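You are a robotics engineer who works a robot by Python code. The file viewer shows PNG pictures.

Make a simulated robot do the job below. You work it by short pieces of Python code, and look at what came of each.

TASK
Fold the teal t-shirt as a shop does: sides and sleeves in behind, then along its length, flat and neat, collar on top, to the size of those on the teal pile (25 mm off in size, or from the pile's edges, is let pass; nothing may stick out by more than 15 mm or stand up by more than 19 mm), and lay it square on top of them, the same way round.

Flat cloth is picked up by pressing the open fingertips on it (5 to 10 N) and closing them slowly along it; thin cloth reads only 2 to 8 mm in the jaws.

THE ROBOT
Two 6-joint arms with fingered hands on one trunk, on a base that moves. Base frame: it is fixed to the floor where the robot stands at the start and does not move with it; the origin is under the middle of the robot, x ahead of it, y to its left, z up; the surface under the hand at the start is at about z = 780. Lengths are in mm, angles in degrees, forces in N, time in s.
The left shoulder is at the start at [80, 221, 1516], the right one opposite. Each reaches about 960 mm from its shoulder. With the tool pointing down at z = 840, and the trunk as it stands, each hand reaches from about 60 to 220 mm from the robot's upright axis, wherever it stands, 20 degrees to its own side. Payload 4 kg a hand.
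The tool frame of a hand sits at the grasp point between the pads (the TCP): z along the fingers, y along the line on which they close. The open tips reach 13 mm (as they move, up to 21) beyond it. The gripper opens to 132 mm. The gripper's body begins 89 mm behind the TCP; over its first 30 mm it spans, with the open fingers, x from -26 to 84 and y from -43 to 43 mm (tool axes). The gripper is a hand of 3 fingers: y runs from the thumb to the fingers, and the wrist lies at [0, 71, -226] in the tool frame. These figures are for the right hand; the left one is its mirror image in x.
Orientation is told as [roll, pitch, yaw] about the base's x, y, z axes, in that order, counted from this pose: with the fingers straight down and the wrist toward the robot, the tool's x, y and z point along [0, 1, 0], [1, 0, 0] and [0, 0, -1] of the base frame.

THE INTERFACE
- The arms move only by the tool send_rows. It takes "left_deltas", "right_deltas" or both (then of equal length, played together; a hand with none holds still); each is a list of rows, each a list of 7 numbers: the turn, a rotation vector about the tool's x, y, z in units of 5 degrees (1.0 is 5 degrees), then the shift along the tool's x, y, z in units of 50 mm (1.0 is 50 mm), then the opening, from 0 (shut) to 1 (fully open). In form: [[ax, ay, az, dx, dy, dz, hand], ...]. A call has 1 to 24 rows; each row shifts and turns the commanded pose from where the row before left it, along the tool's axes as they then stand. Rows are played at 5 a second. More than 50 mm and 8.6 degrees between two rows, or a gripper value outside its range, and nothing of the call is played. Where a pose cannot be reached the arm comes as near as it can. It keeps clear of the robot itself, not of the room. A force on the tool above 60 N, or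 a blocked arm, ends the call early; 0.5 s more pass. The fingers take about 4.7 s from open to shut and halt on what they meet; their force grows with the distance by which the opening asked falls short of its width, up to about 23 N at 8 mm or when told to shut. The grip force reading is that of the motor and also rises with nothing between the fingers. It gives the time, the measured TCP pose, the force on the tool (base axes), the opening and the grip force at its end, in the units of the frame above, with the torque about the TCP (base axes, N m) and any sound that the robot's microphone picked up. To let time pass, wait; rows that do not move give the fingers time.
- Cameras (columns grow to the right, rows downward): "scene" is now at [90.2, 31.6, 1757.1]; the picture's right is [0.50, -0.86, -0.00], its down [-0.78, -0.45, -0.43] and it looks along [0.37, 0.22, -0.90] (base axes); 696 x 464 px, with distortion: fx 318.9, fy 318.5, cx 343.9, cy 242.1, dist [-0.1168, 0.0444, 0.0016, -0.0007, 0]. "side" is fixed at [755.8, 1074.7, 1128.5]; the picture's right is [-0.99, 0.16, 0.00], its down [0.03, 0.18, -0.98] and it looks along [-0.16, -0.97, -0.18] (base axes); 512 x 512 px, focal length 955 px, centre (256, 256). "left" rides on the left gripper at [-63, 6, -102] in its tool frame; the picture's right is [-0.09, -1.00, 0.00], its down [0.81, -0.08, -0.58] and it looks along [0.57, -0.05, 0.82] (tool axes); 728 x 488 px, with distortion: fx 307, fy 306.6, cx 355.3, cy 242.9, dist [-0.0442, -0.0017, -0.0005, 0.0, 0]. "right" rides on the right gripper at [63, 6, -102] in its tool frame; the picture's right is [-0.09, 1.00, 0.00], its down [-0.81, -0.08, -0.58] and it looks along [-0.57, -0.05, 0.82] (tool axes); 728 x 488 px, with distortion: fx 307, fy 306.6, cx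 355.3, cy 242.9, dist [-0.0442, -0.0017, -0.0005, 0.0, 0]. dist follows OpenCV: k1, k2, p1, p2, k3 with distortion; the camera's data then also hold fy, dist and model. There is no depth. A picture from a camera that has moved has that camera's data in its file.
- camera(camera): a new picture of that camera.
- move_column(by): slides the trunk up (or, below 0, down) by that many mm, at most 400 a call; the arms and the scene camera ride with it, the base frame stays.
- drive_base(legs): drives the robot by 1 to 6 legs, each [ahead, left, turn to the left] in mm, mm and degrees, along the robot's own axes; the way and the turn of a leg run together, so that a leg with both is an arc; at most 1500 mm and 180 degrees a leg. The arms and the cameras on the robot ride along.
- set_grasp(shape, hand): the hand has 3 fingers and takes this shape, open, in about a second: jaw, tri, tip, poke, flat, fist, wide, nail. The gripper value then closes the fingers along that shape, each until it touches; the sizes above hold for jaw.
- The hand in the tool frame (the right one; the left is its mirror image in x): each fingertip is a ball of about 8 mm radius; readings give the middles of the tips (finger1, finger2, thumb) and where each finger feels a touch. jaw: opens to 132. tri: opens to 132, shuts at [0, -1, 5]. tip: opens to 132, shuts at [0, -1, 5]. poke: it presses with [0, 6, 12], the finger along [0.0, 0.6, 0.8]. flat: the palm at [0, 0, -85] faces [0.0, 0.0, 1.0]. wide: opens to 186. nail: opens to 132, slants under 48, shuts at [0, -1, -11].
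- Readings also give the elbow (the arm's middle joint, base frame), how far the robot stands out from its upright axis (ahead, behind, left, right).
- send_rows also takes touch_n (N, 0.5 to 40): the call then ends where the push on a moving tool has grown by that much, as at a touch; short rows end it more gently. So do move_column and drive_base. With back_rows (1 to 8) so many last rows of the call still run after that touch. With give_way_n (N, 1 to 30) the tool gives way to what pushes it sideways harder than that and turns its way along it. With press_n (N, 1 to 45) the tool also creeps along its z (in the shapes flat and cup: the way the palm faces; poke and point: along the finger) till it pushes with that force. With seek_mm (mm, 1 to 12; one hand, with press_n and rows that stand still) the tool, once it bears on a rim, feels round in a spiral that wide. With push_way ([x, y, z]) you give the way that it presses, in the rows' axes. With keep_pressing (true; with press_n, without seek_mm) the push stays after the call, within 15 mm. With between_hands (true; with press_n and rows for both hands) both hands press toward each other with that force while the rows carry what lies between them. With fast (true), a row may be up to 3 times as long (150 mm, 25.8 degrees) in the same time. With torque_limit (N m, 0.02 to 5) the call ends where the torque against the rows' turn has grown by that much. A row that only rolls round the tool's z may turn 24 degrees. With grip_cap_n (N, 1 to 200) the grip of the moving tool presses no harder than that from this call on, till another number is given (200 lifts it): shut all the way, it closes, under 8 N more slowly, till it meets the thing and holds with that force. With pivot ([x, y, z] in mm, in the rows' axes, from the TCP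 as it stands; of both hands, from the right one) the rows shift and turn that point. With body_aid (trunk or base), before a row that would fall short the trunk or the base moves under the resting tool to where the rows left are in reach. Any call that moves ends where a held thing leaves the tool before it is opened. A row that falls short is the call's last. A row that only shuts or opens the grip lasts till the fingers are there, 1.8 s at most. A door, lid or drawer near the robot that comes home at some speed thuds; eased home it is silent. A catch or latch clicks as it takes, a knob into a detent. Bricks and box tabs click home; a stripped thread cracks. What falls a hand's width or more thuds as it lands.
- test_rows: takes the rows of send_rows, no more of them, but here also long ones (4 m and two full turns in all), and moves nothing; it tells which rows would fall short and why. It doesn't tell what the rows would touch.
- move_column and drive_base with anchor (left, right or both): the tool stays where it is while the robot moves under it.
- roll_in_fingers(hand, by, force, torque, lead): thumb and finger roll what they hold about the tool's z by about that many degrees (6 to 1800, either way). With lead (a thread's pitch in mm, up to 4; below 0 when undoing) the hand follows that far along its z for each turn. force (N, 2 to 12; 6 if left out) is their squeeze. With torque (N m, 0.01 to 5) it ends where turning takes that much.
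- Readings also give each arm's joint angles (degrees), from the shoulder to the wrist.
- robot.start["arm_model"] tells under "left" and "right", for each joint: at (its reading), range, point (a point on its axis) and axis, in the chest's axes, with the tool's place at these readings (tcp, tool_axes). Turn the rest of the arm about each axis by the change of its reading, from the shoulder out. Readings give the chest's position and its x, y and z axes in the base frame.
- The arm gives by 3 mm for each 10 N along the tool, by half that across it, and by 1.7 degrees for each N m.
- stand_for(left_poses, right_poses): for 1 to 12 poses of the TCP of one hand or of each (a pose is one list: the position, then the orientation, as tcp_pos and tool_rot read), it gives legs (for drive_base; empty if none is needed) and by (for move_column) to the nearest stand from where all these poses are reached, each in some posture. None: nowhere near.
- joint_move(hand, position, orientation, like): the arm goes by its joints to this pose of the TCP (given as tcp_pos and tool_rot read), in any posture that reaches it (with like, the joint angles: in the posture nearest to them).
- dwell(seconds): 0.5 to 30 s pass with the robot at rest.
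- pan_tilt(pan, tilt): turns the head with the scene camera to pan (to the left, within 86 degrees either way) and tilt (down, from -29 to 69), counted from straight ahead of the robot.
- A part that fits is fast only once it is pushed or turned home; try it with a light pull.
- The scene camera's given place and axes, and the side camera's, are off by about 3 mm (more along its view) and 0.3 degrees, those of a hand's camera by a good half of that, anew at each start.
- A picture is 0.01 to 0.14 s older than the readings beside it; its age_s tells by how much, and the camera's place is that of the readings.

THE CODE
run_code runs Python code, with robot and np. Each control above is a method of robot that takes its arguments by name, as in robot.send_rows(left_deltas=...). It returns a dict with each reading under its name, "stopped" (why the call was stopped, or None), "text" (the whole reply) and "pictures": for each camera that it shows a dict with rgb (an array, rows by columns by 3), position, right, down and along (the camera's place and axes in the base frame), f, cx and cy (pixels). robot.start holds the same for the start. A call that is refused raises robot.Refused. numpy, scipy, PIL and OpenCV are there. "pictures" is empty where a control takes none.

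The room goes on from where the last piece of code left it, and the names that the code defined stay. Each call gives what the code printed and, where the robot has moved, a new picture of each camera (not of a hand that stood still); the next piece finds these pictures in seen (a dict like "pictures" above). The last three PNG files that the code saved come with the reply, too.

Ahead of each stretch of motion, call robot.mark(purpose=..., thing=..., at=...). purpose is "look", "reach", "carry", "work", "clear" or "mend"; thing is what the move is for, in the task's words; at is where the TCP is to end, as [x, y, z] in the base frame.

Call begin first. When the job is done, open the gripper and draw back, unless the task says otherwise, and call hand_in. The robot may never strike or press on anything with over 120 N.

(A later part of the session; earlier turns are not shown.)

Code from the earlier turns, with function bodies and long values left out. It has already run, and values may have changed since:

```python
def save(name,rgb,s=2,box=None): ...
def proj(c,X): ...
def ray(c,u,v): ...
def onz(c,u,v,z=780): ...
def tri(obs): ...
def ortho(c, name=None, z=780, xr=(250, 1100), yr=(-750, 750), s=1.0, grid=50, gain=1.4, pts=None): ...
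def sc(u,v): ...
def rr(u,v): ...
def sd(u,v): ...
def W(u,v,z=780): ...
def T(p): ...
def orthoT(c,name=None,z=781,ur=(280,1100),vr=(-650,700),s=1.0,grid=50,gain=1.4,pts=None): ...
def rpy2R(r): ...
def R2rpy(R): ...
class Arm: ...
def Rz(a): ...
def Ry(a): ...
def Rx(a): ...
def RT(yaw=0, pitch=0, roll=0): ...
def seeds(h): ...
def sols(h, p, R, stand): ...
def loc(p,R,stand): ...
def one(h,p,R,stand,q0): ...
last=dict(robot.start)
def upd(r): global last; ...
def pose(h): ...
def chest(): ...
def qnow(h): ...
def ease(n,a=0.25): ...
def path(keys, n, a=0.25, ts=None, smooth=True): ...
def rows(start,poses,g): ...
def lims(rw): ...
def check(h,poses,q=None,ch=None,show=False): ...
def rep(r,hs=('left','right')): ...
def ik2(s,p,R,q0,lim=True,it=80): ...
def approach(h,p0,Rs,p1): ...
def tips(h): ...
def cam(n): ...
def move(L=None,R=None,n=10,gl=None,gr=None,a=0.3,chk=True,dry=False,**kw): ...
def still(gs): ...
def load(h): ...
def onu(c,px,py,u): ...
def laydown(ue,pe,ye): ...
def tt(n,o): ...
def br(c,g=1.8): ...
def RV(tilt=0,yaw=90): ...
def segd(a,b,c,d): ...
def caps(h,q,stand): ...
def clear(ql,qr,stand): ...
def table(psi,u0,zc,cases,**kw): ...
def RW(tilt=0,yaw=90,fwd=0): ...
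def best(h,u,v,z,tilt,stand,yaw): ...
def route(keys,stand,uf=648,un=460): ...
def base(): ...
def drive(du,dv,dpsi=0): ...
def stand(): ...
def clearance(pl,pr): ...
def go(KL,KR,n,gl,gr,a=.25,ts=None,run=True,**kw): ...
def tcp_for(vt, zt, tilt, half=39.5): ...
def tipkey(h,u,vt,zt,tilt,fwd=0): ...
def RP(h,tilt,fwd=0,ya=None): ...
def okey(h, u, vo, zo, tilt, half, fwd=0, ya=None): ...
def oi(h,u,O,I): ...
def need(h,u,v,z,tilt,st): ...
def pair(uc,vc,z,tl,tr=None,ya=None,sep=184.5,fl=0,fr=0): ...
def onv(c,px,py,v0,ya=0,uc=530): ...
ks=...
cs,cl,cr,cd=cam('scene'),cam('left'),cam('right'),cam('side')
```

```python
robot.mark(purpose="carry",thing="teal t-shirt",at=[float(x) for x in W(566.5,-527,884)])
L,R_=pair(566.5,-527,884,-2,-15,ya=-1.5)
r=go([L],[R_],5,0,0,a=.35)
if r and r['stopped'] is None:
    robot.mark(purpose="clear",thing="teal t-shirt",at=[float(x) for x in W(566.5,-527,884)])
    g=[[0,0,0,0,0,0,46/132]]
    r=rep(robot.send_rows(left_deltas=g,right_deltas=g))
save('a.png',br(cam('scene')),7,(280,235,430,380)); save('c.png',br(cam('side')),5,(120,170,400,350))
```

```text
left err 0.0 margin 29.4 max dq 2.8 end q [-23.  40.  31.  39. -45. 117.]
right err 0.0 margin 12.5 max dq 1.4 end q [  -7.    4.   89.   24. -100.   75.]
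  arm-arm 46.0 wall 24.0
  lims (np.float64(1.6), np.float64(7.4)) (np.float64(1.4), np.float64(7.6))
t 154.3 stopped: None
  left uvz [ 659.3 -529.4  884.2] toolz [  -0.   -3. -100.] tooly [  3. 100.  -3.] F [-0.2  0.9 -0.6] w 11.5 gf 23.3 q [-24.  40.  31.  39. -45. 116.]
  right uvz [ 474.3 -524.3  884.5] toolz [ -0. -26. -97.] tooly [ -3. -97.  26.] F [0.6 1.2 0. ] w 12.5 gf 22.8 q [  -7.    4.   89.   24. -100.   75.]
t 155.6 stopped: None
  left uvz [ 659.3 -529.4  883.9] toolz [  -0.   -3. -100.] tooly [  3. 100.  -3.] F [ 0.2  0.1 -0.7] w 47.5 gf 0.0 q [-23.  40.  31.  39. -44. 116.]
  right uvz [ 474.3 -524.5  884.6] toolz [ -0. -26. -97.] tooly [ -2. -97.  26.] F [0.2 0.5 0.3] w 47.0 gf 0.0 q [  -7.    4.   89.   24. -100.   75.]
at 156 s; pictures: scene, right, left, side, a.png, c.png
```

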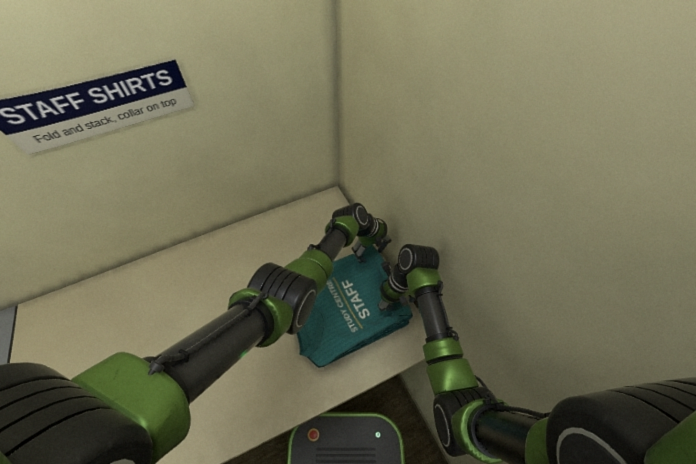

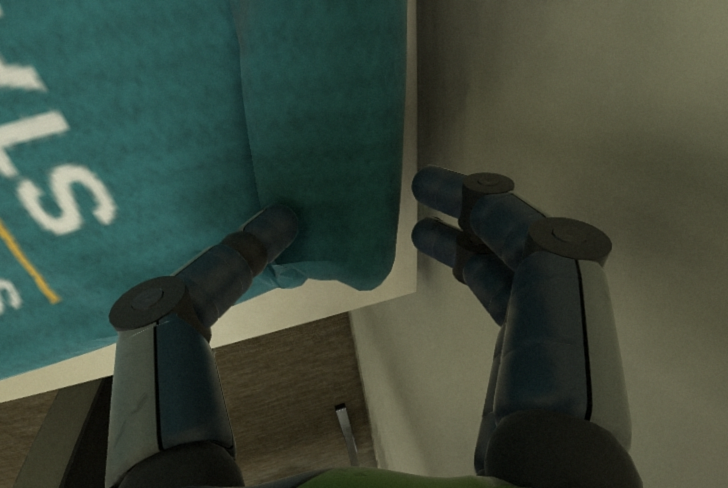

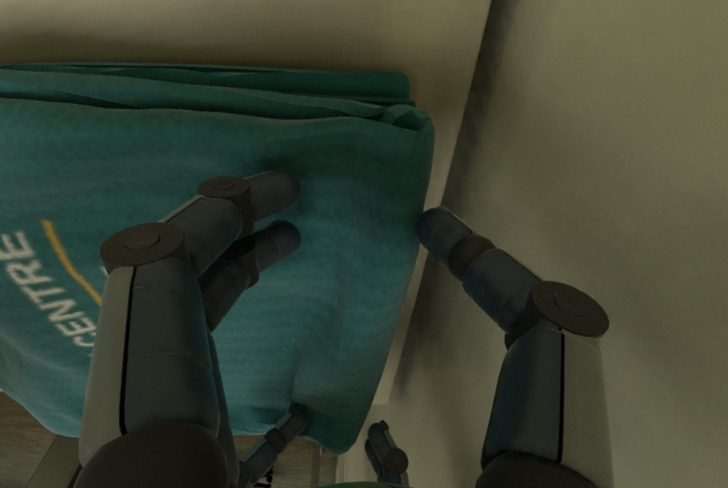

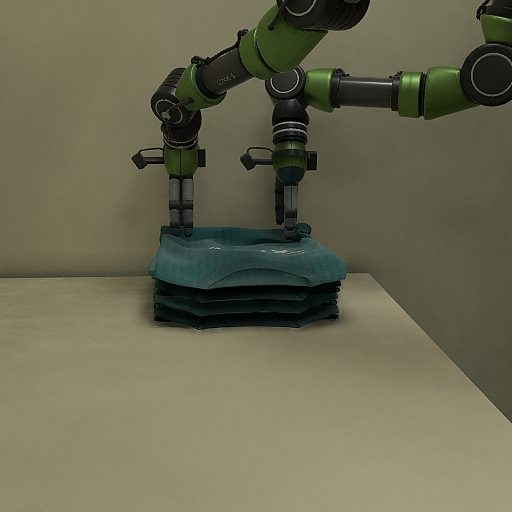

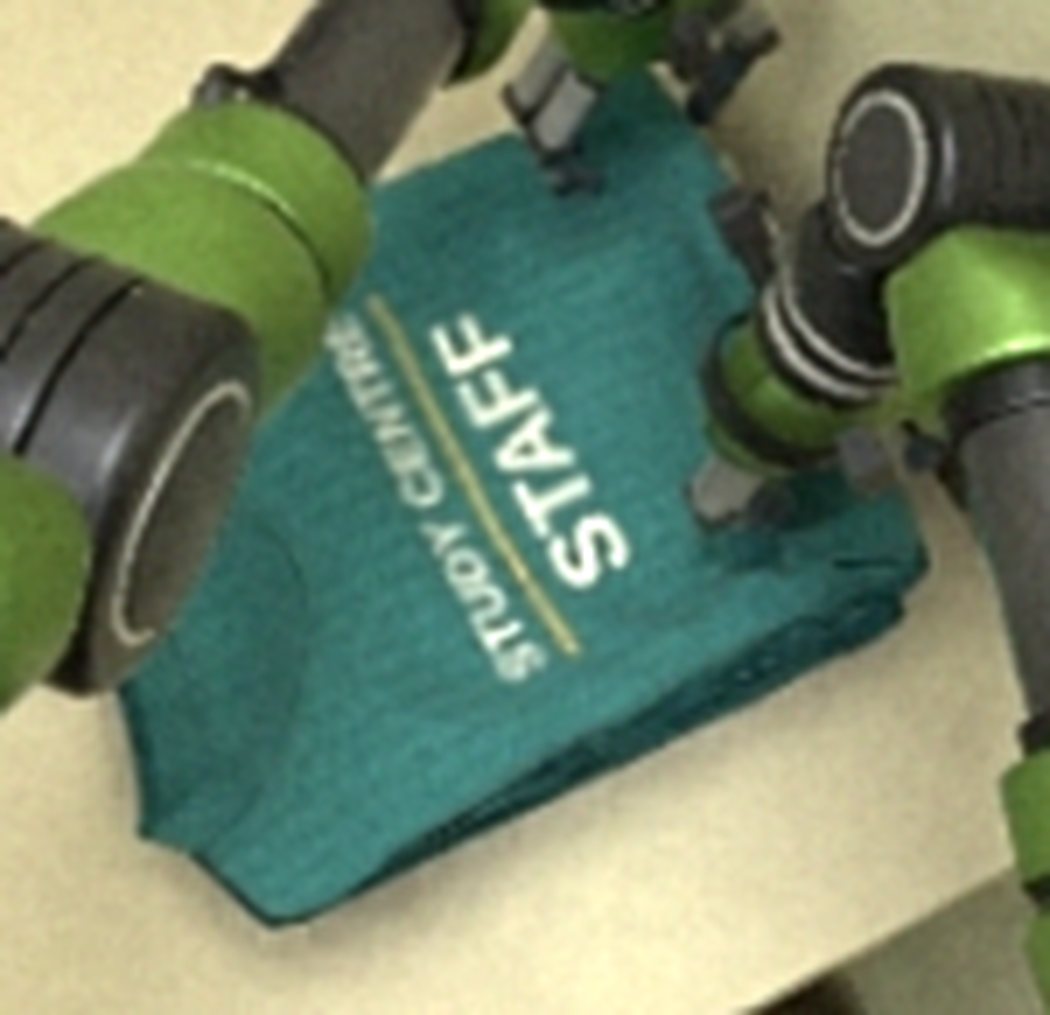

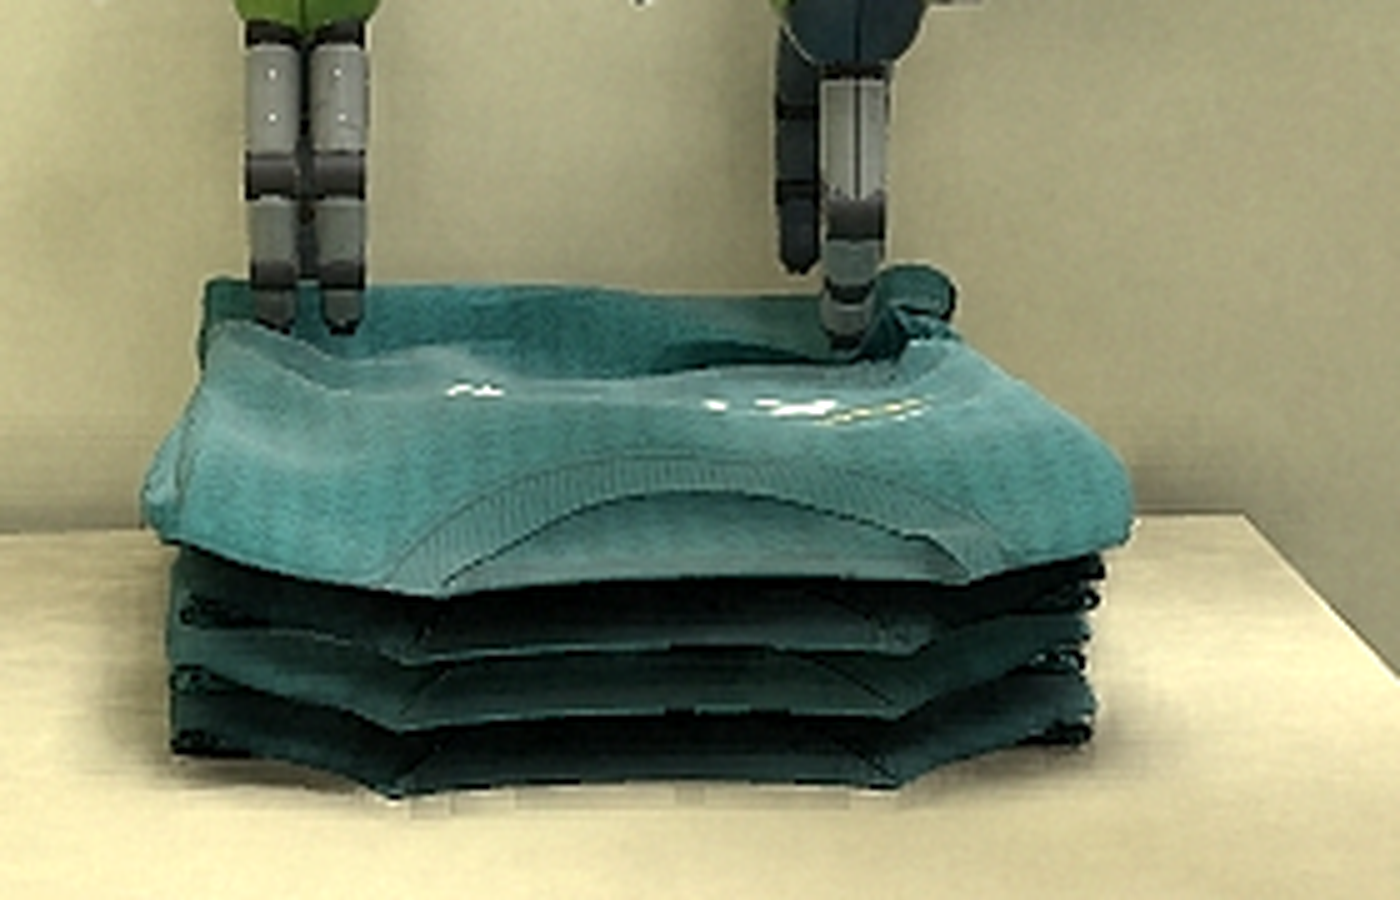

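```python
cs,cl,cr,cd=cam('scene'),cam('left'),cam('right'),cam('side')
S1=(cs,cl,cr,cd)
tt('near tip',[(cs,280+142/7,235+833/7),(cd,120+968/5,170+583/5)])
tt('near shoulder',[(cs,280+275/7,235+915/7),(cd,120+1125/5,170+545/5)])
for nm,(x,y) in dict(foldfar=(210,280),foldmid=(500,284),foldmid2=(750,296),foldnear=(920,264),foldnear2=(955,295),ridgefar=(240,320),mid=(640,385),near=(930,340)).items():
    print(nm,[np.round(onv(cd,120+x/5,170+y/5,v,0)) for v in(-420,-480,-555)])
save('a.png',br(cl,2.2),2,None); save('b.png',br(cr,2.2),2,None); save('c.png',br(cd,2.0),10,(265,200,365,300))
```

```text
near tip [ 473.  -204.9  838.9] [array([0., 0.]), array([0., 0.])]
near shoulder [ 419.8 -240.7  841.6] [array([-0.1, -0.5]), array([0.9, 0.2])]
foldfar [array([ 695., -420.,  898.]), array([ 696., -480.,  889.]), array([ 698., -555.,  878.])]
foldmid [array([ 600., -420.,  896.]), array([ 598., -480.,  887.]), array([ 595., -555.,  876.])]
foldmid2 [array([ 517., -420.,  891.]), array([ 512., -480.,  882.]), array([ 505., -555.,  870.])]
foldnear [array([ 461., -420.,  901.]), array([ 453., -480.,  892.]), array([ 443., -555.,  881.])]
foldnear2 [array([ 449., -420.,  890.]), array([ 441., -480.,  881.]), array([ 431., -555.,  870.])]
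ridgefar [array([ 685., -420.,  885.]), array([ 686., -480.,  875.]), array([ 688., -555.,  864.])]
mid [array([ 554., -420.,  861.]), array([ 550., -480.,  851.]), array([ 545., -555.,  838.])]
near [array([ 457., -420.,  875.]), array([ 449., -480.,  866.]), array([ 440., -555.,  853.])]
at 156 s; pictures: a.png, b.png, c.png
```

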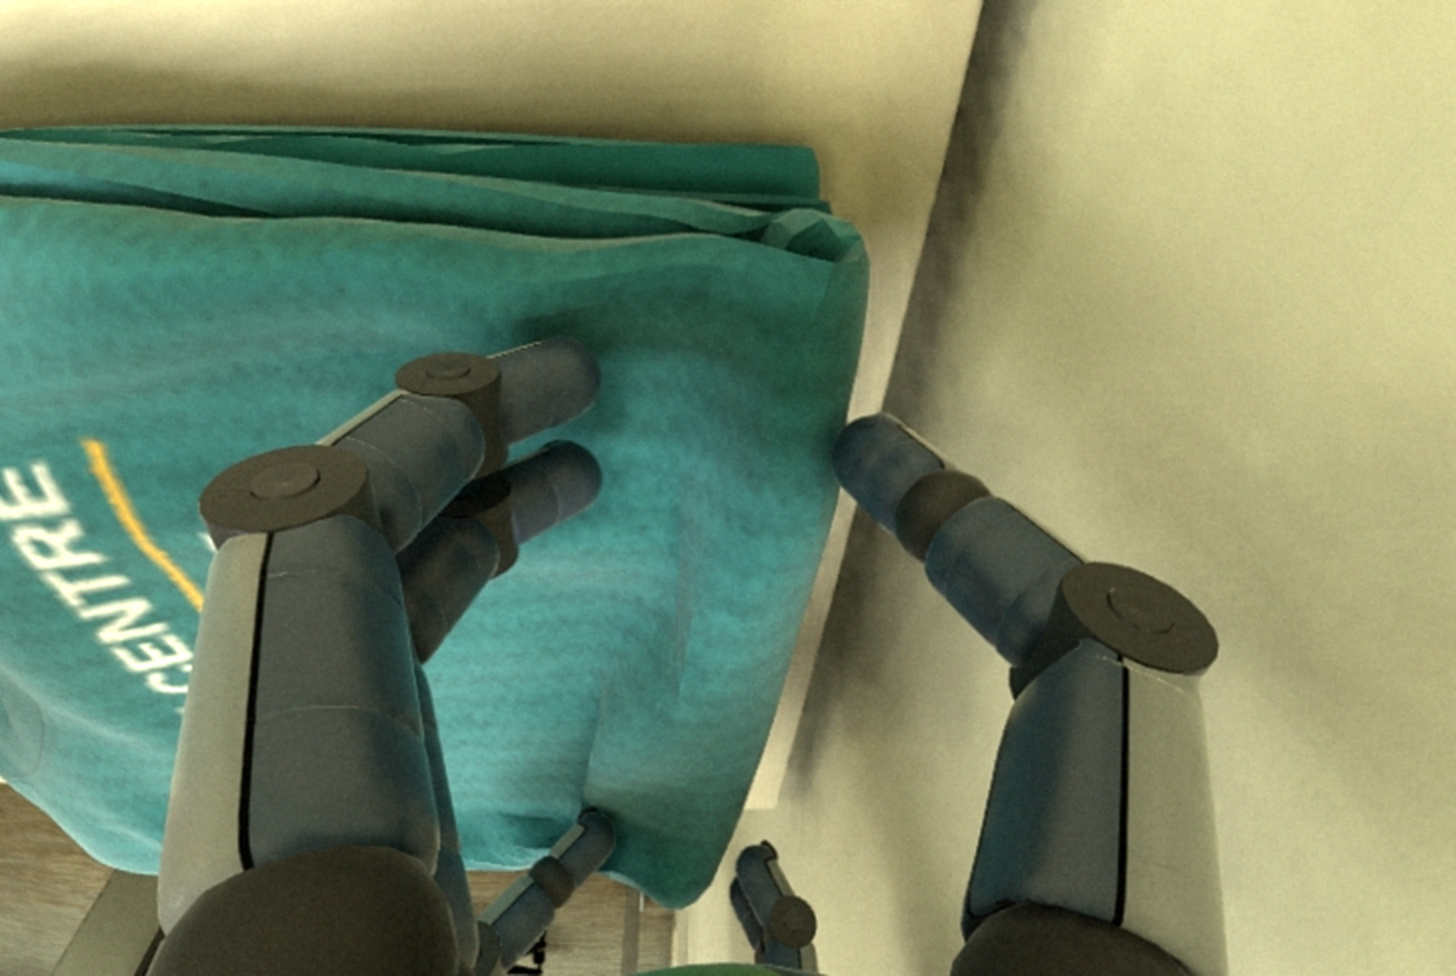

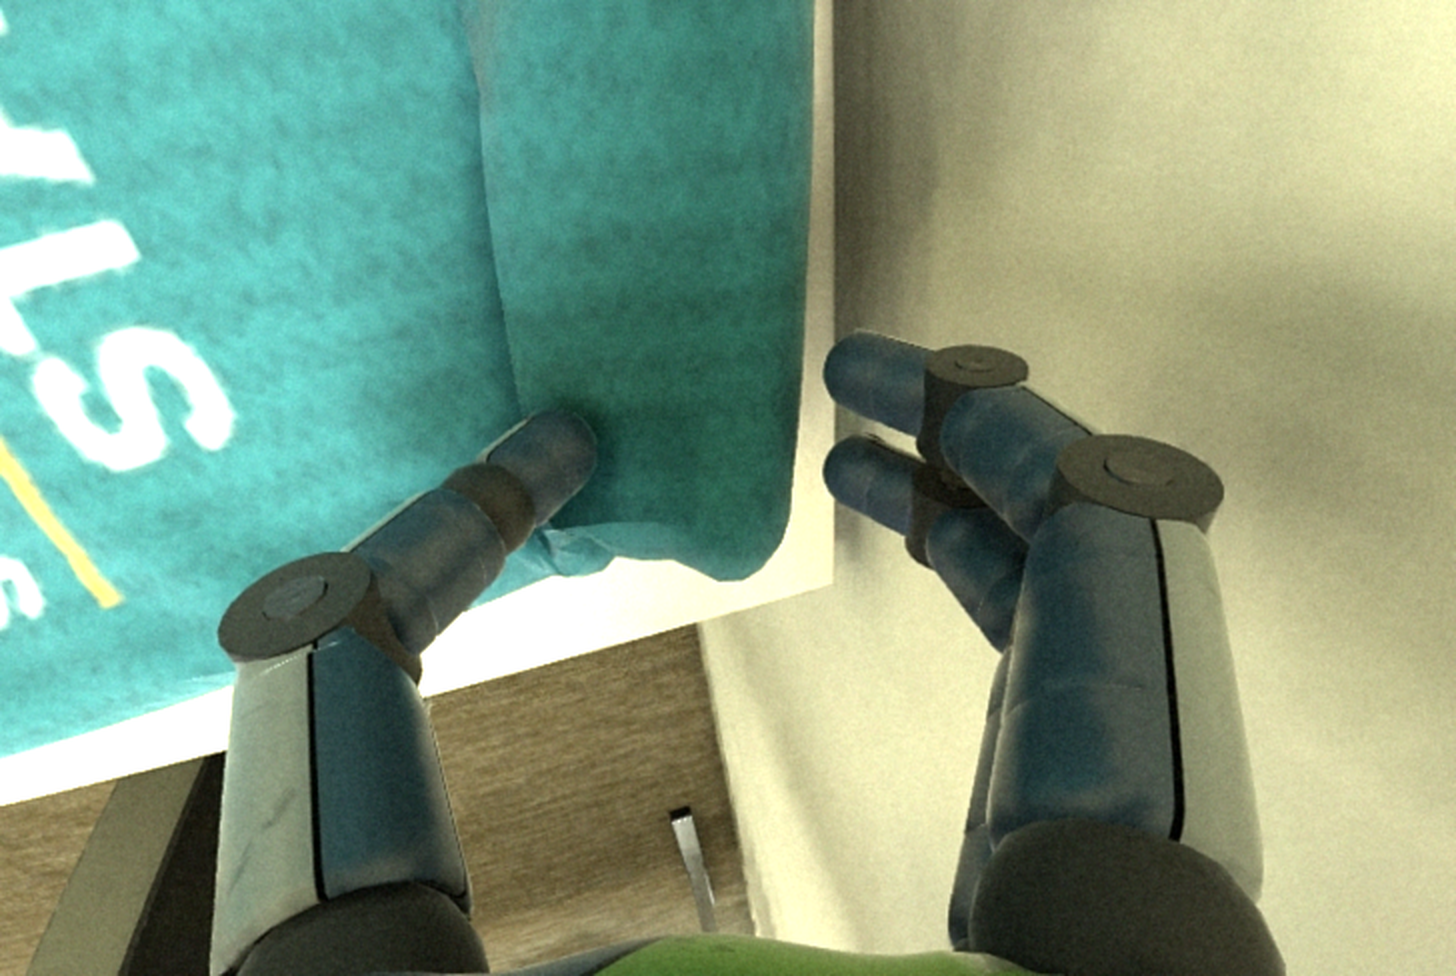

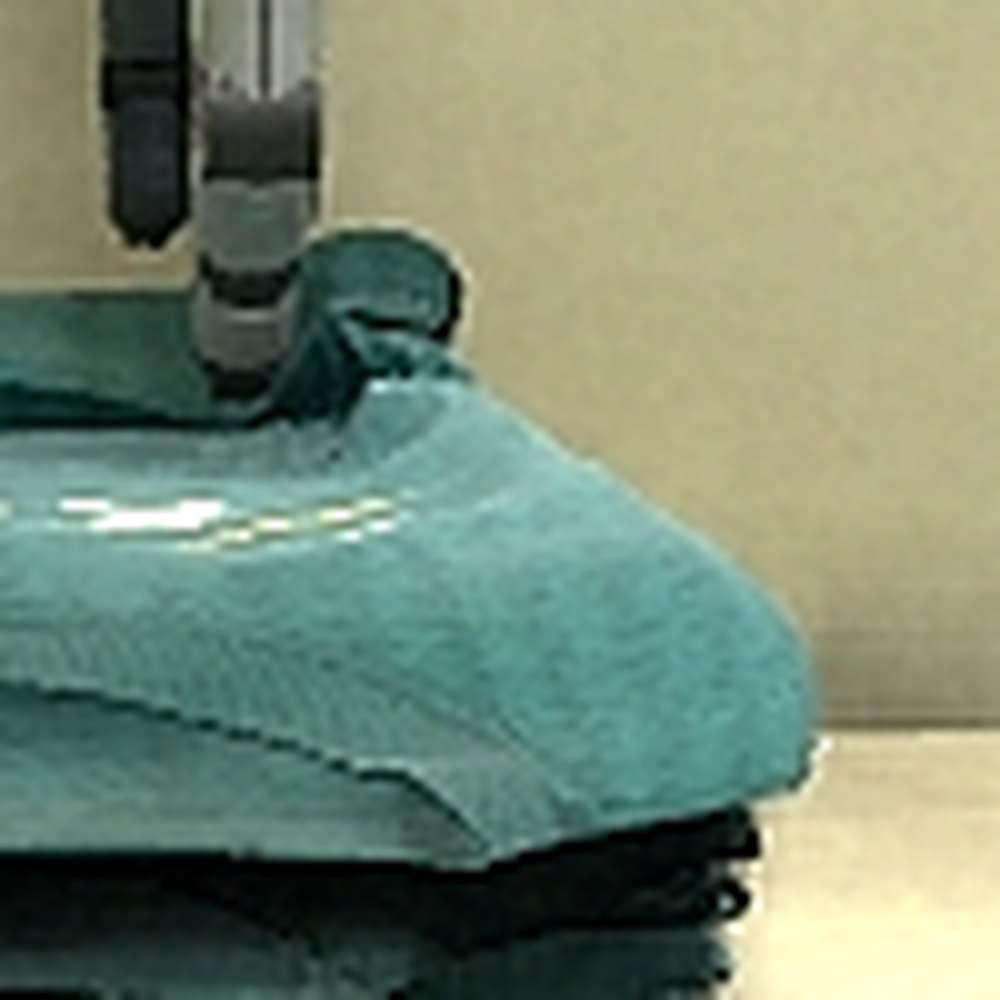

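```python
print(tips('left'),tips('right'))
g=46/132; H=31.5
KL=[okey('left',667,-506,868,-14,H,0,-1),okey('left',672,-526,866,-22,H,0,0),okey('left',673,-541,864,-25,H,0,0)]
KR=[okey('right',463,-503,868,-20,H,0,-1),okey('right',453,-524,866,-26,H,0,0),okey('right',451,-540,864,-28,H,0,0)]
print(KL[-1][0],KR[-1][0])
go(KL,KR,7,g,g,run=False)
```

```text
[array([ 671.5, -498.8,  878. ]), array([ 648.8, -498.6,  878. ]), array([ 658.6, -563. ,  880.9])] [array([ 485.5, -555.6,  888.4]), array([ 461.7, -555.5,  888.3]), array([ 475. , -494.4,  872.6])]
[ 673.  -567.6  881.6] [ 451.  -565.6  882.9]
left err 1.4 margin 10.1 max dq 12.6 end q [-20.  45.  12.  90. -39.  68.]
right err 0.0 margin 15.5 max dq 2.3 end q [ -8.   0.  92.  11. -96.  72.]
  arm-arm 51.0 wall 28.0
  lims (np.float64(4.0), np.float64(12.7)) (np.float64(2.4), np.float64(11.3))
NOT RUN: ['left hand would fall short: row 7 (row 7: the arm is stretched; short by 4.0 mm and 1.0 degrees; the last pose is in reach with the trunk moved by -100.0 mm; with body_aid the robot looks for a place from which the rows are in reach)']
at 156 s; pictures: scene, side
```

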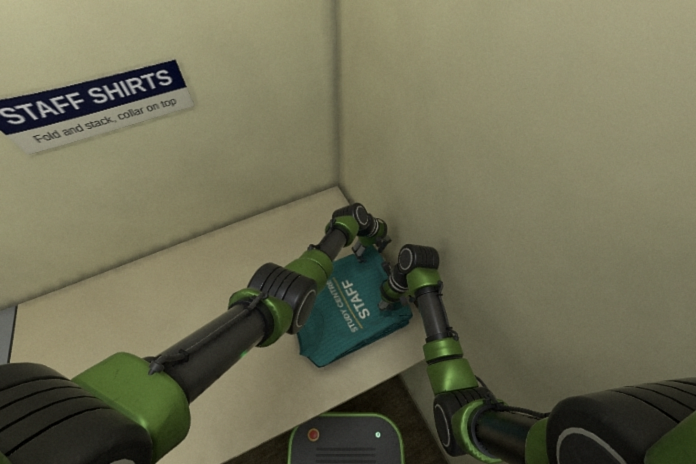

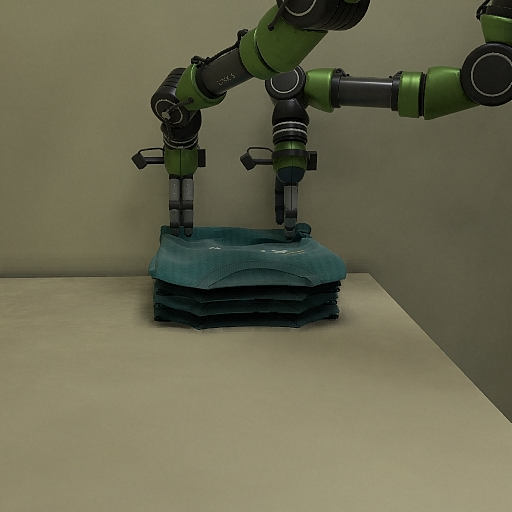

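```python
s0=stand()
for zc in(1475,1455,1435):
    st=(*s0[:3],zc); s=''
    for ul,ur,v,z,t in [(673,451,-568,870,-26),(673,451,-568,910,-26),(620,460,-568,870,-26),(690,440,-420,870,0),(690,440,-420,920,0),(725,410,-260,850,0),(725,410,-260,920,0)]:
        fl,ql=need('left',ul,v,z,t,st); fr,qr=need('right',ur,v,z,t,st); d,w=clear(ql,qr,st)
        s+=' | %s(e%d) %s d%d'%(fl,ql[2],fr,d)
    print(zc,s)
```

```text
1475  | 0(e37) 0 d82 | 0(e51) 0 d82 | 0(e53) 0 d20 | 0(e63) 0 d110 | 0(e72) 0 d110 | 0(e73) 0 d133 | 0(e85) 0 d108
1455  | 0(e45) 0 d82 | 0(e56) 0 d82 | 0(e58) 0 d20 | 0(e67) 0 d110 | 0(e75) 4 d117 | 0(e77) 0 d127 | 0(e88) 0 d102
1435  | 0(e51) 0 d82 | 0(e60) 8 d97 | 0(e63) 0 d20 | 0(e70) 0 d110 | 0(e78) 8 d125 | 0(e80) 0 d119 | 0(e91) 0 d96
at 156 s; pictures: none, as the robot has not moved
```

```python
robot.mark(purpose="work",thing="teal t-shirt",at=[float(x) for x in W(673,-568,875)])
r=rep(robot.move_column(by=-55,anchor='both')); print(stand())
if r['stopped'] is None:
    r=go(KL,KR,7,g,g)
    if r and r['stopped'] is None:
        z=[[0,0,0,0,0,0,g]]*6
        r=rep(robot.send_rows(left_deltas=z,right_deltas=z,press_n=6)); print(tips('left'),tips('right'))
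save('a.png',br(cam('scene')),7,(280,235,430,380)); save('c.png',br(cam('side')),5,(120,170,400,350))
```

```text
t 156.9 stopped: None
  left uvz [ 658.7 -529.5  885.1] toolz [  -0.   -3. -100.] tooly [  3. 100.  -3.] F [-0.1 -0.  -0.8] w 47.5 gf 0.1 q [-24.  35.  50.  32. -56. 127.]
  right uvz [ 474.4 -524.5  885.2] toolz [ -0. -26. -97.] tooly [ -2. -97.  26.] F [-0.   0.3  0. ] w 46.6 gf 0.0 q [  -7.    4.   98.   25. -108.   79.]
(np.float64(110.9159508416611), np.float64(-167.74764481349243), np.float64(-26.43062893766319), np.float64(1462.2))
left err 0.0 margin 43.7 max dq 6.7 end q [-20.  32.  46.  66. -44.  99.]
right err 0.0 margin 7.3 max dq 2.4 end q [  -8.    0.  101.   12. -105.   74.]
  arm-arm 50.0 wall 27.0
  lims (np.float64(4.0), np.float64(12.7)) (np.float64(2.4), np.float64(11.3))
t 158.9 stopped: None
  left uvz [ 673.3 -566.8  880.9] toolz [ -0. -42. -91.] tooly [ -0.  91. -42.] F [-0.7  0.4 -0.5] w 47.5 gf 0.1 q [-20.  32.  45.  66. -43.  99.]
  right uvz [ 451.1 -565.3  882.5] toolz [ -0. -46. -89.] tooly [ -0. -89.  46.] F [0.4 1.1 0.4] w 47.5 gf 0.1 q [  -8.    0.  101.   12. -105.   74.]
t 160.4 stopped: None
  left uvz [ 673.5 -570.8  873.8] toolz [ -0. -42. -91.] tooly [ -0.  91. -42.] F [-0.4  1.3  2.7] w 46.8 gf 0.0 q [-20.  34.  41.  69. -42.  96.]
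  right uvz [ 450.7 -567.2  879.1] toolz [ -0. -46. -89.] tooly [ -0. -89.  46.] F [0.7 1.5 1.2] w 46.6 gf 0.1 q [  -7.    0.  100.   12. -104.   74.]
[array([ 684.7, -544.6,  856.3]), array([ 662. , -545.1,  856.5]), array([ 673.8, -603. ,  884.1])] [array([ 462.6, -596.6,  889.5]), array([ 438.8, -596.9,  889.7]), array([ 450.4, -540.6,  860.8])]
at 161 s; pictures: scene, right, left, side, a.png, c.png
```

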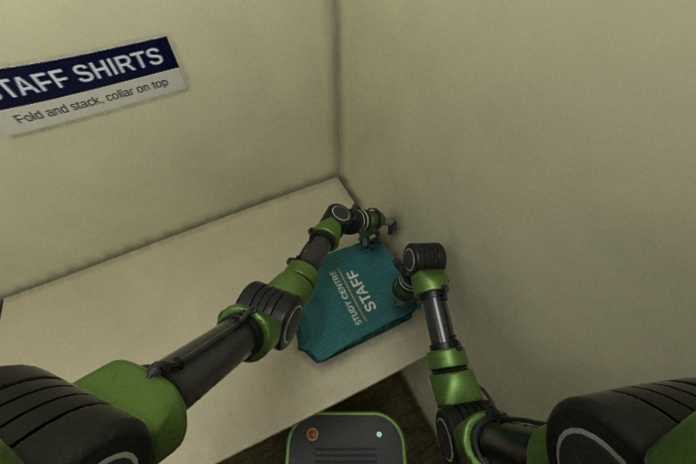

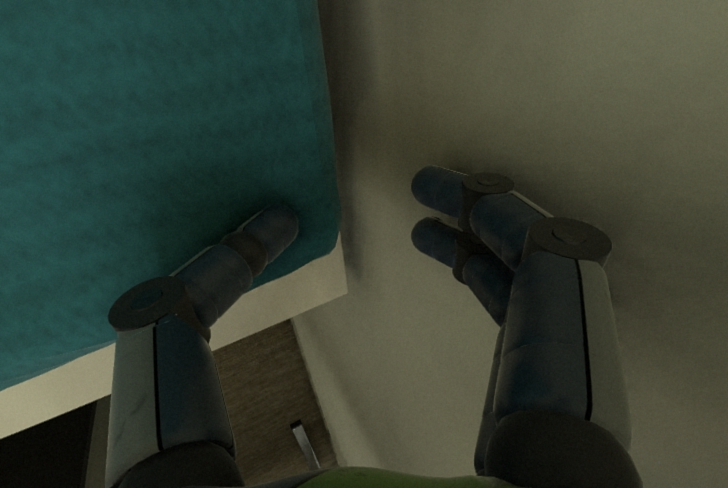

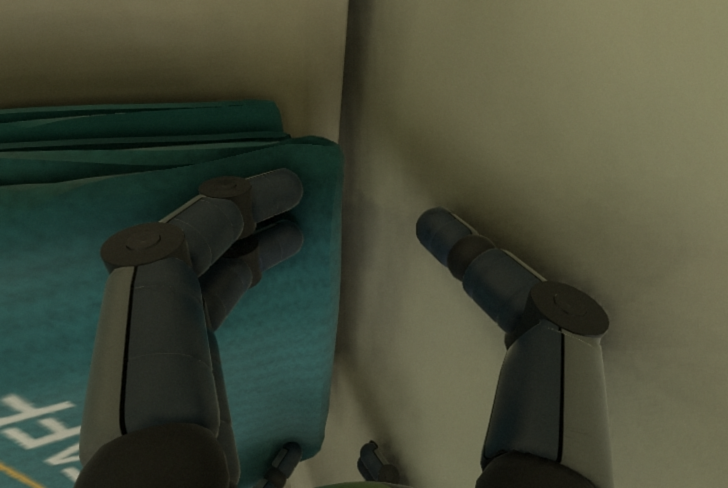

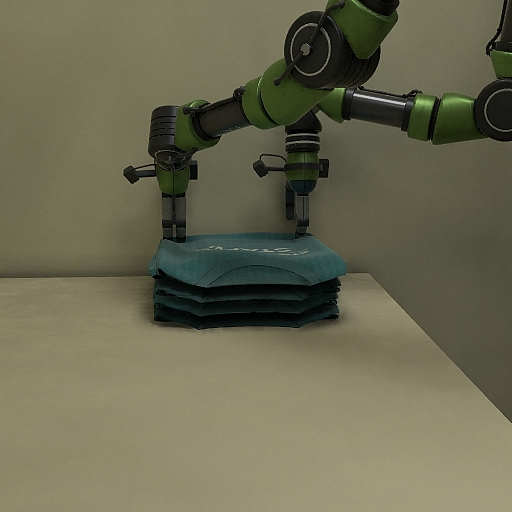

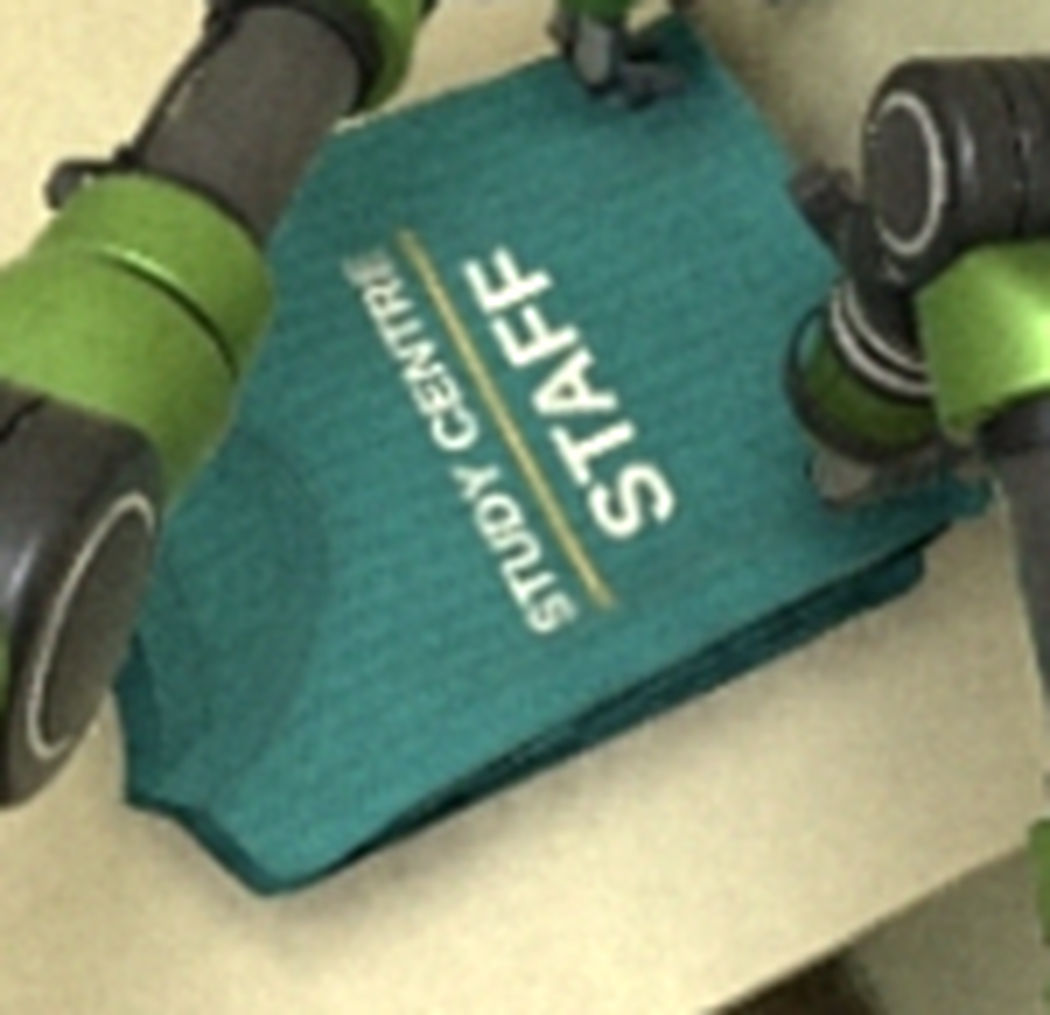

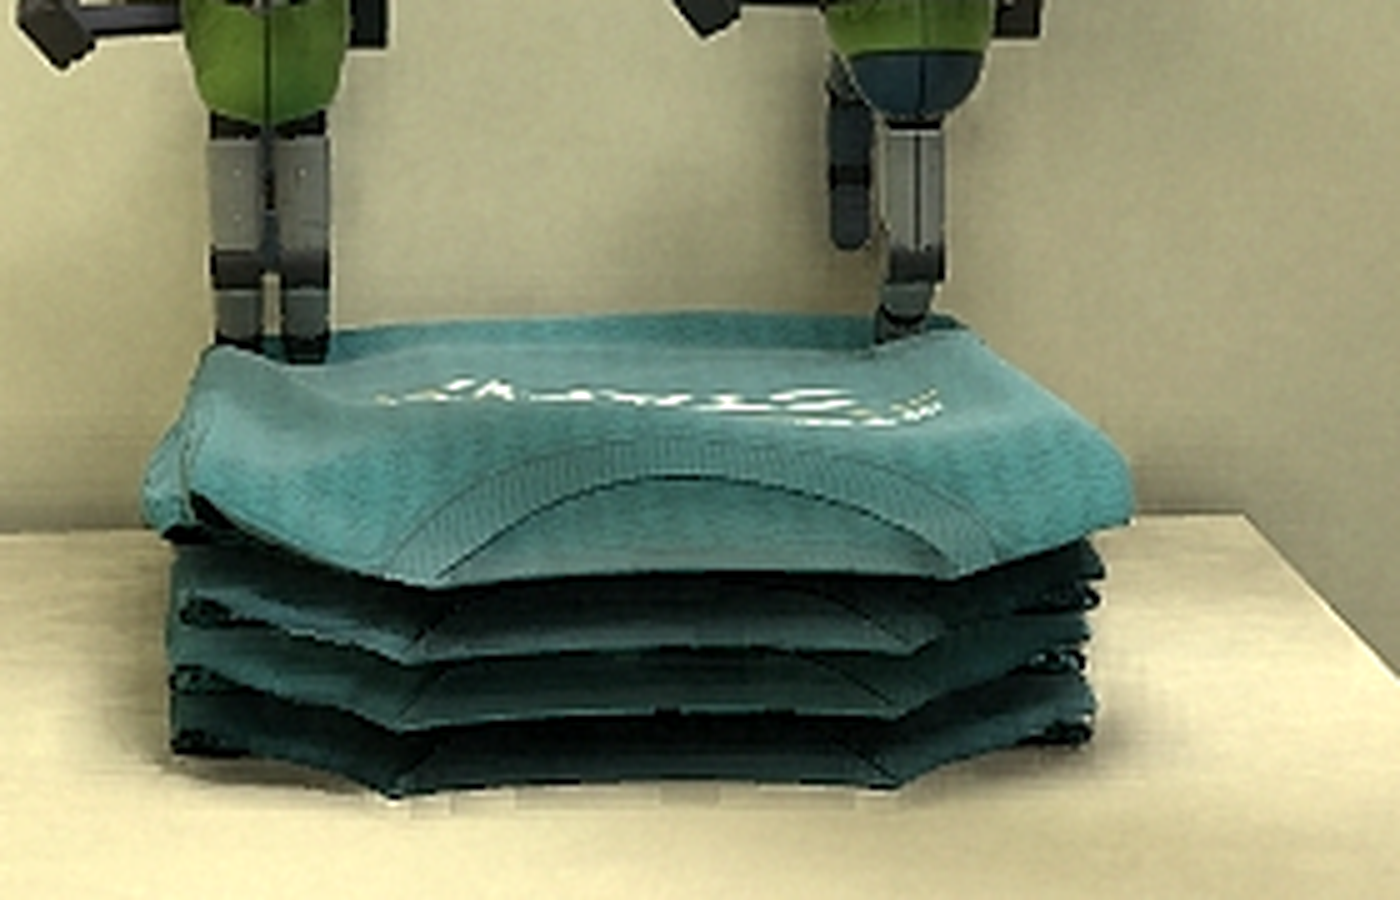

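```python
cs,cl,cr,cd=cam('scene'),cam('left'),cam('right'),cam('side'); S2=(cs,cl,cr,cd)
print(last['text'][:900])
orthoT(cs,'a.png',z=850,ur=(380,760),vr=(-620,-150),s=2.4,grid=50,gain=2.4)
orthoT(cl,'b.png',z=850,ur=(380,760),vr=(-620,-150),s=2.4,grid=50,gain=2.4)
orthoT(cr,'c.png',z=850,ur=(380,760),vr=(-620,-150),s=2.4,grid=50,gain=2.4)
```

```text
clock: 160.4
left_tcp_pos: [620.6, -627.9, 873.8]
left_tool_rot: [0.2, 24.8, 85.2]
left_force: [-0.3, 1.3, 2.7]
left_mean force: [-0.36, 0.79, 0.77]
left_ft_torque: [0.05, -0.09, 0.03]
left_gripper_width: 46.8
left_gripper_force: 0.0
left_shape: jaw
left_fingertips: [[-11.4, 31.1, 4.9], [11.3, 30.7, 4.9], [-0.2, -33.5, 4.1]]
left_joint angles: [-19.9, 34.3, 0.0, 40.9, 68.7, -42.0, 95.8]
left_elbow: [433.0, -218.0, 1174.0]
right_tcp_pos: [399.0, -604.7, 879.1]
right_tool_rot: [-0.2, -27.7, -95.1]
right_force: [0.8, 1.4, 1.2]
right_mean force: [0.65, 1.25, 0.98]
right_ft_torque: [-0.06, 0.03, 0.03]
right_gripper_width: 46.6
right_gripper_force: 0.1
right_shape: jaw
right_fingertips: [[12.0, 30.8, 4.4], [-11.8, 31.2, 4.5], [-0.3, -32.1, 3.8]]
right_joint angles: [-7.4, 0.5, 0.0, 100.0, 11.9, -104.2, 73.7]
right_elbow: [88.0, -421.0, 1088.0]
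left joints allow a turn about the tool's z of: [3
at 161 s; pictures: a.png, b.png, c.png
```

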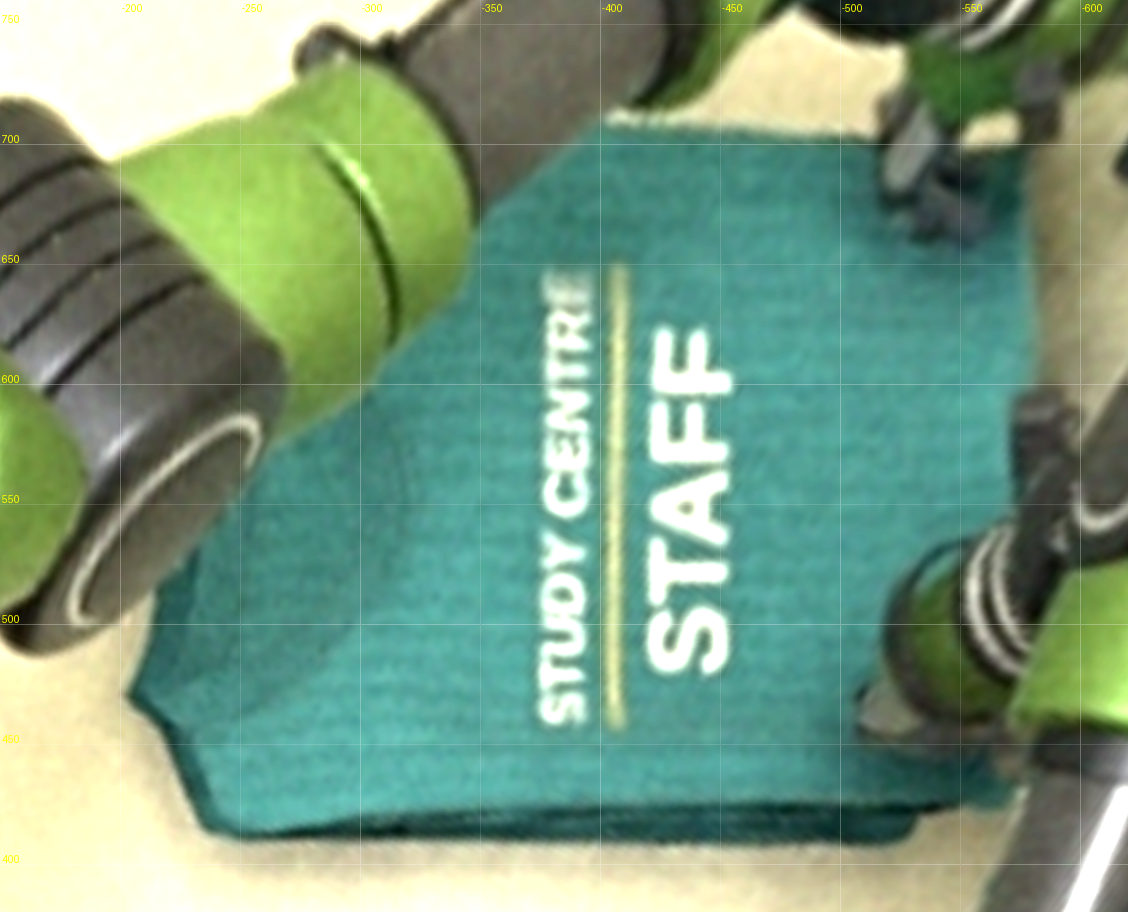

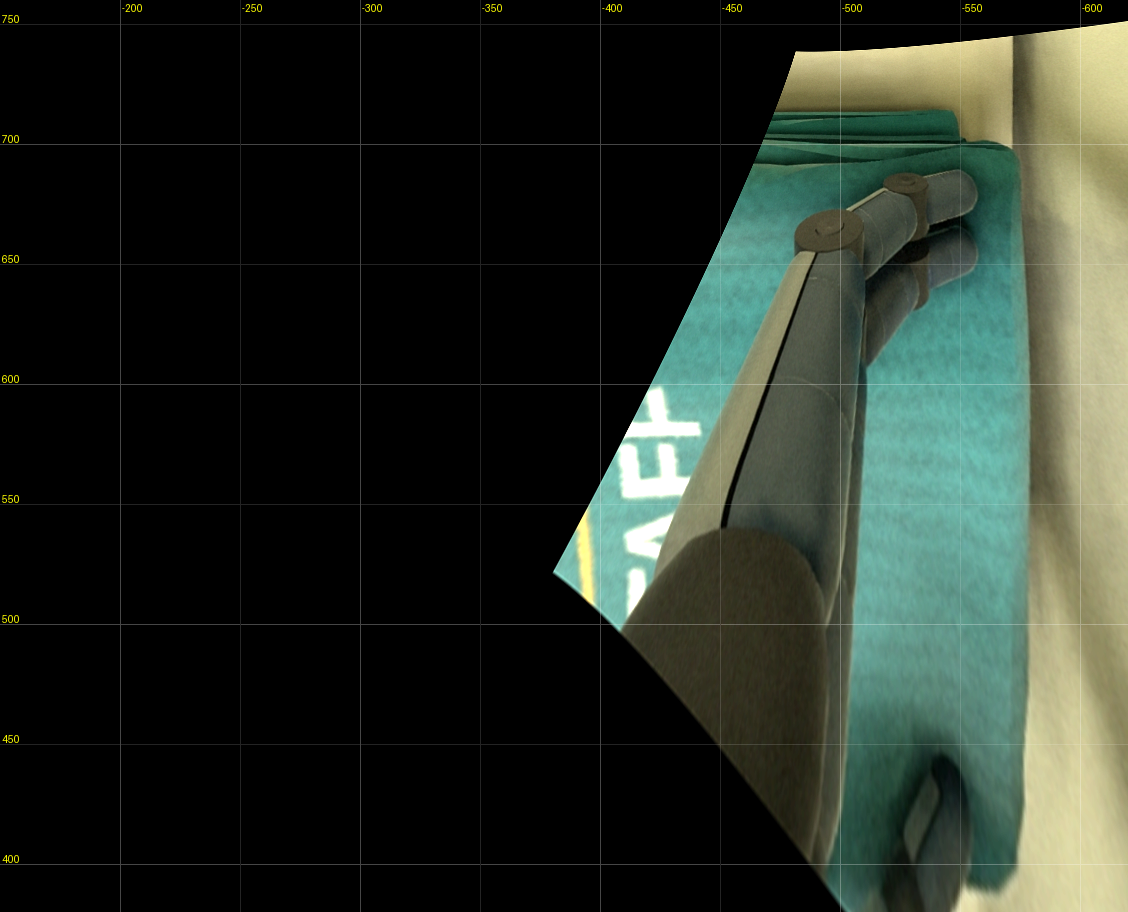

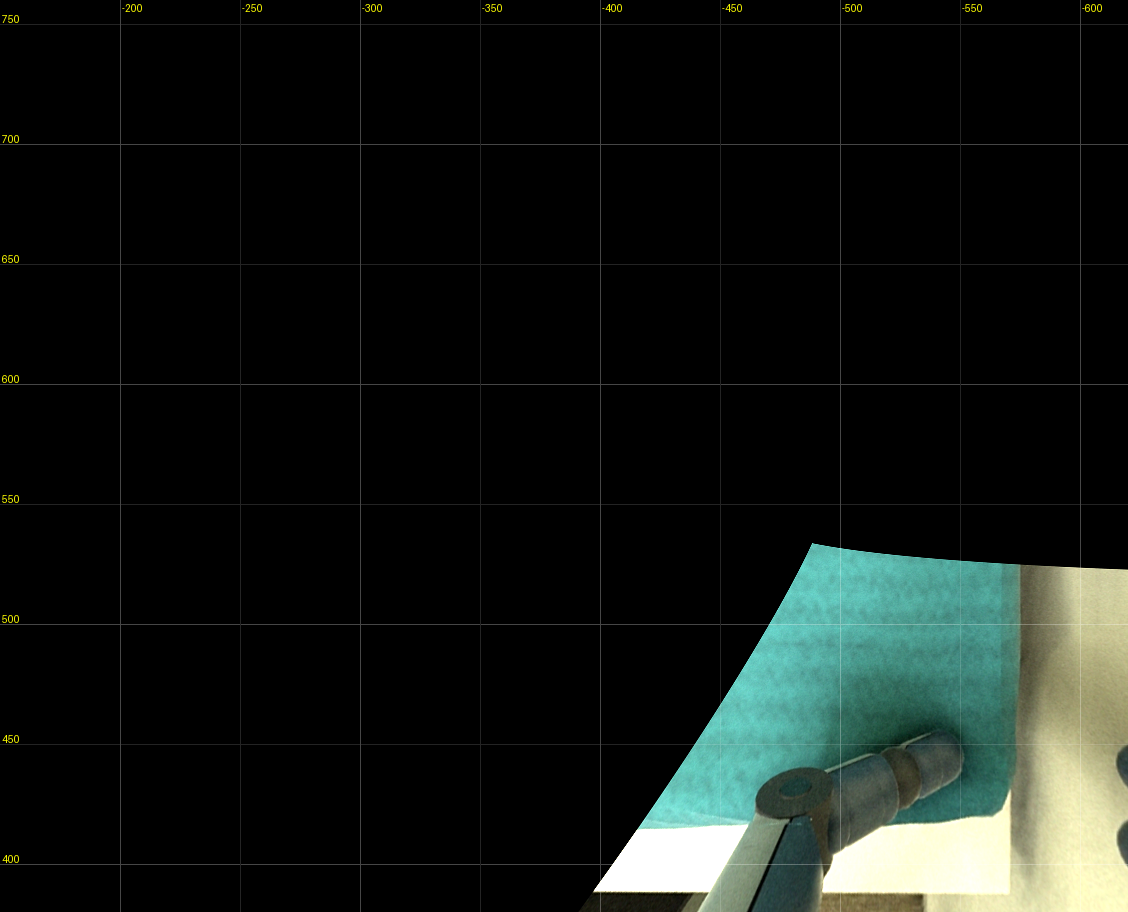

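```python
pl0,Rl0=pose('left'); pr0,Rr0=pose('right')
dipL=[(pl0+[0,0,-1.5],Rl0),(pl0+[0,0,-2],Rl0),(pl0+[0,0,-2],Rl0),(pl0+[0,0,-2],Rl0)]
dipR=[(pr0+[0,0,-3.5],Rr0),(pr0+[0,0,-5.5],Rr0),(pr0+[0,0,-5.5],Rr0),(pr0+[0,0,-5.5],Rr0)]
r=rep(robot.send_rows(left_deltas=rows(pose('left'),dipL,g),right_deltas=rows(pose('right'),dipR,g)))
if r['stopped'] is None:
    robot.mark(purpose="reach",thing="teal t-shirt",at=[float(x) for x in W(674,-300,915)])
    pl0,Rl0=pose('left'); pr0,Rr0=pose('right')
    KL=[(pl0+[0,4,22],Rl0),((674,-500,925),RW(-18,90)),((674,-300,915),RW(0,90))]
    KR=[(pr0+[0,4,22],Rr0),((452,-500,925),RW(-20,-90)),((452,-300,915),RW(0,-90))]
    r=go(KL,KR,13,g,g)
save('a.png',br(cam('left'),2.2),2,None); save('b.png',br(cam('right'),2.2),2,None); save('c.png',br(cam('side')),5,(120,170,400,350))
```

```text
t 162.6 stopped: None
  left uvz [ 673.7 -571.1  872.7] toolz [ -0. -42. -91.] tooly [ -0.  91. -42.] F [-1.3  1.4  4.8] w 47.3 gf 0.1 q [-20.  35.  40.  69. -42.  95.]
  right uvz [ 450.7 -566.8  874.9] toolz [ -0. -46. -89.] tooly [ -0. -89.  46.] F [0.4 1.7 6.3] w 46.3 gf 0.1 q [  -7.    1.   99.   12. -104.   74.]
left err 0.0 margin 32.9 max dq 8.5 end q [ -4.  11.  92.  34. -82. 122.]
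right err 0.0 margin 2.5 max dq 4.3 end q [-31.  -2. 107.  41. -99. 104.]
  arm-arm 82.0 wall 32.0
  lims (np.float64(2.6), np.float64(32.1)) (np.float64(3.0), np.float64(31.6))
t 166.7 stopped: None
  left uvz [ 675.1 -299.9  910.9] toolz [  -0.   -0. -100.] tooly [  0. 100.  -0.] F [-0.2  0.2 -0.8] w 46.6 gf 0.1 q [ -4.  11.  91.  34. -81. 121.]
  right uvz [ 451.9 -300.8  911.4] toolz [  -0.   -1. -100.] tooly [  -0. -100.    1.] F [-0.4 -0.1 -0.2] w 46.8 gf 0.0 q [-31.  -2. 107.  40. -99. 103.]
at 167 s; pictures: scene, right, left, side, a.png, b.png, c.png
```

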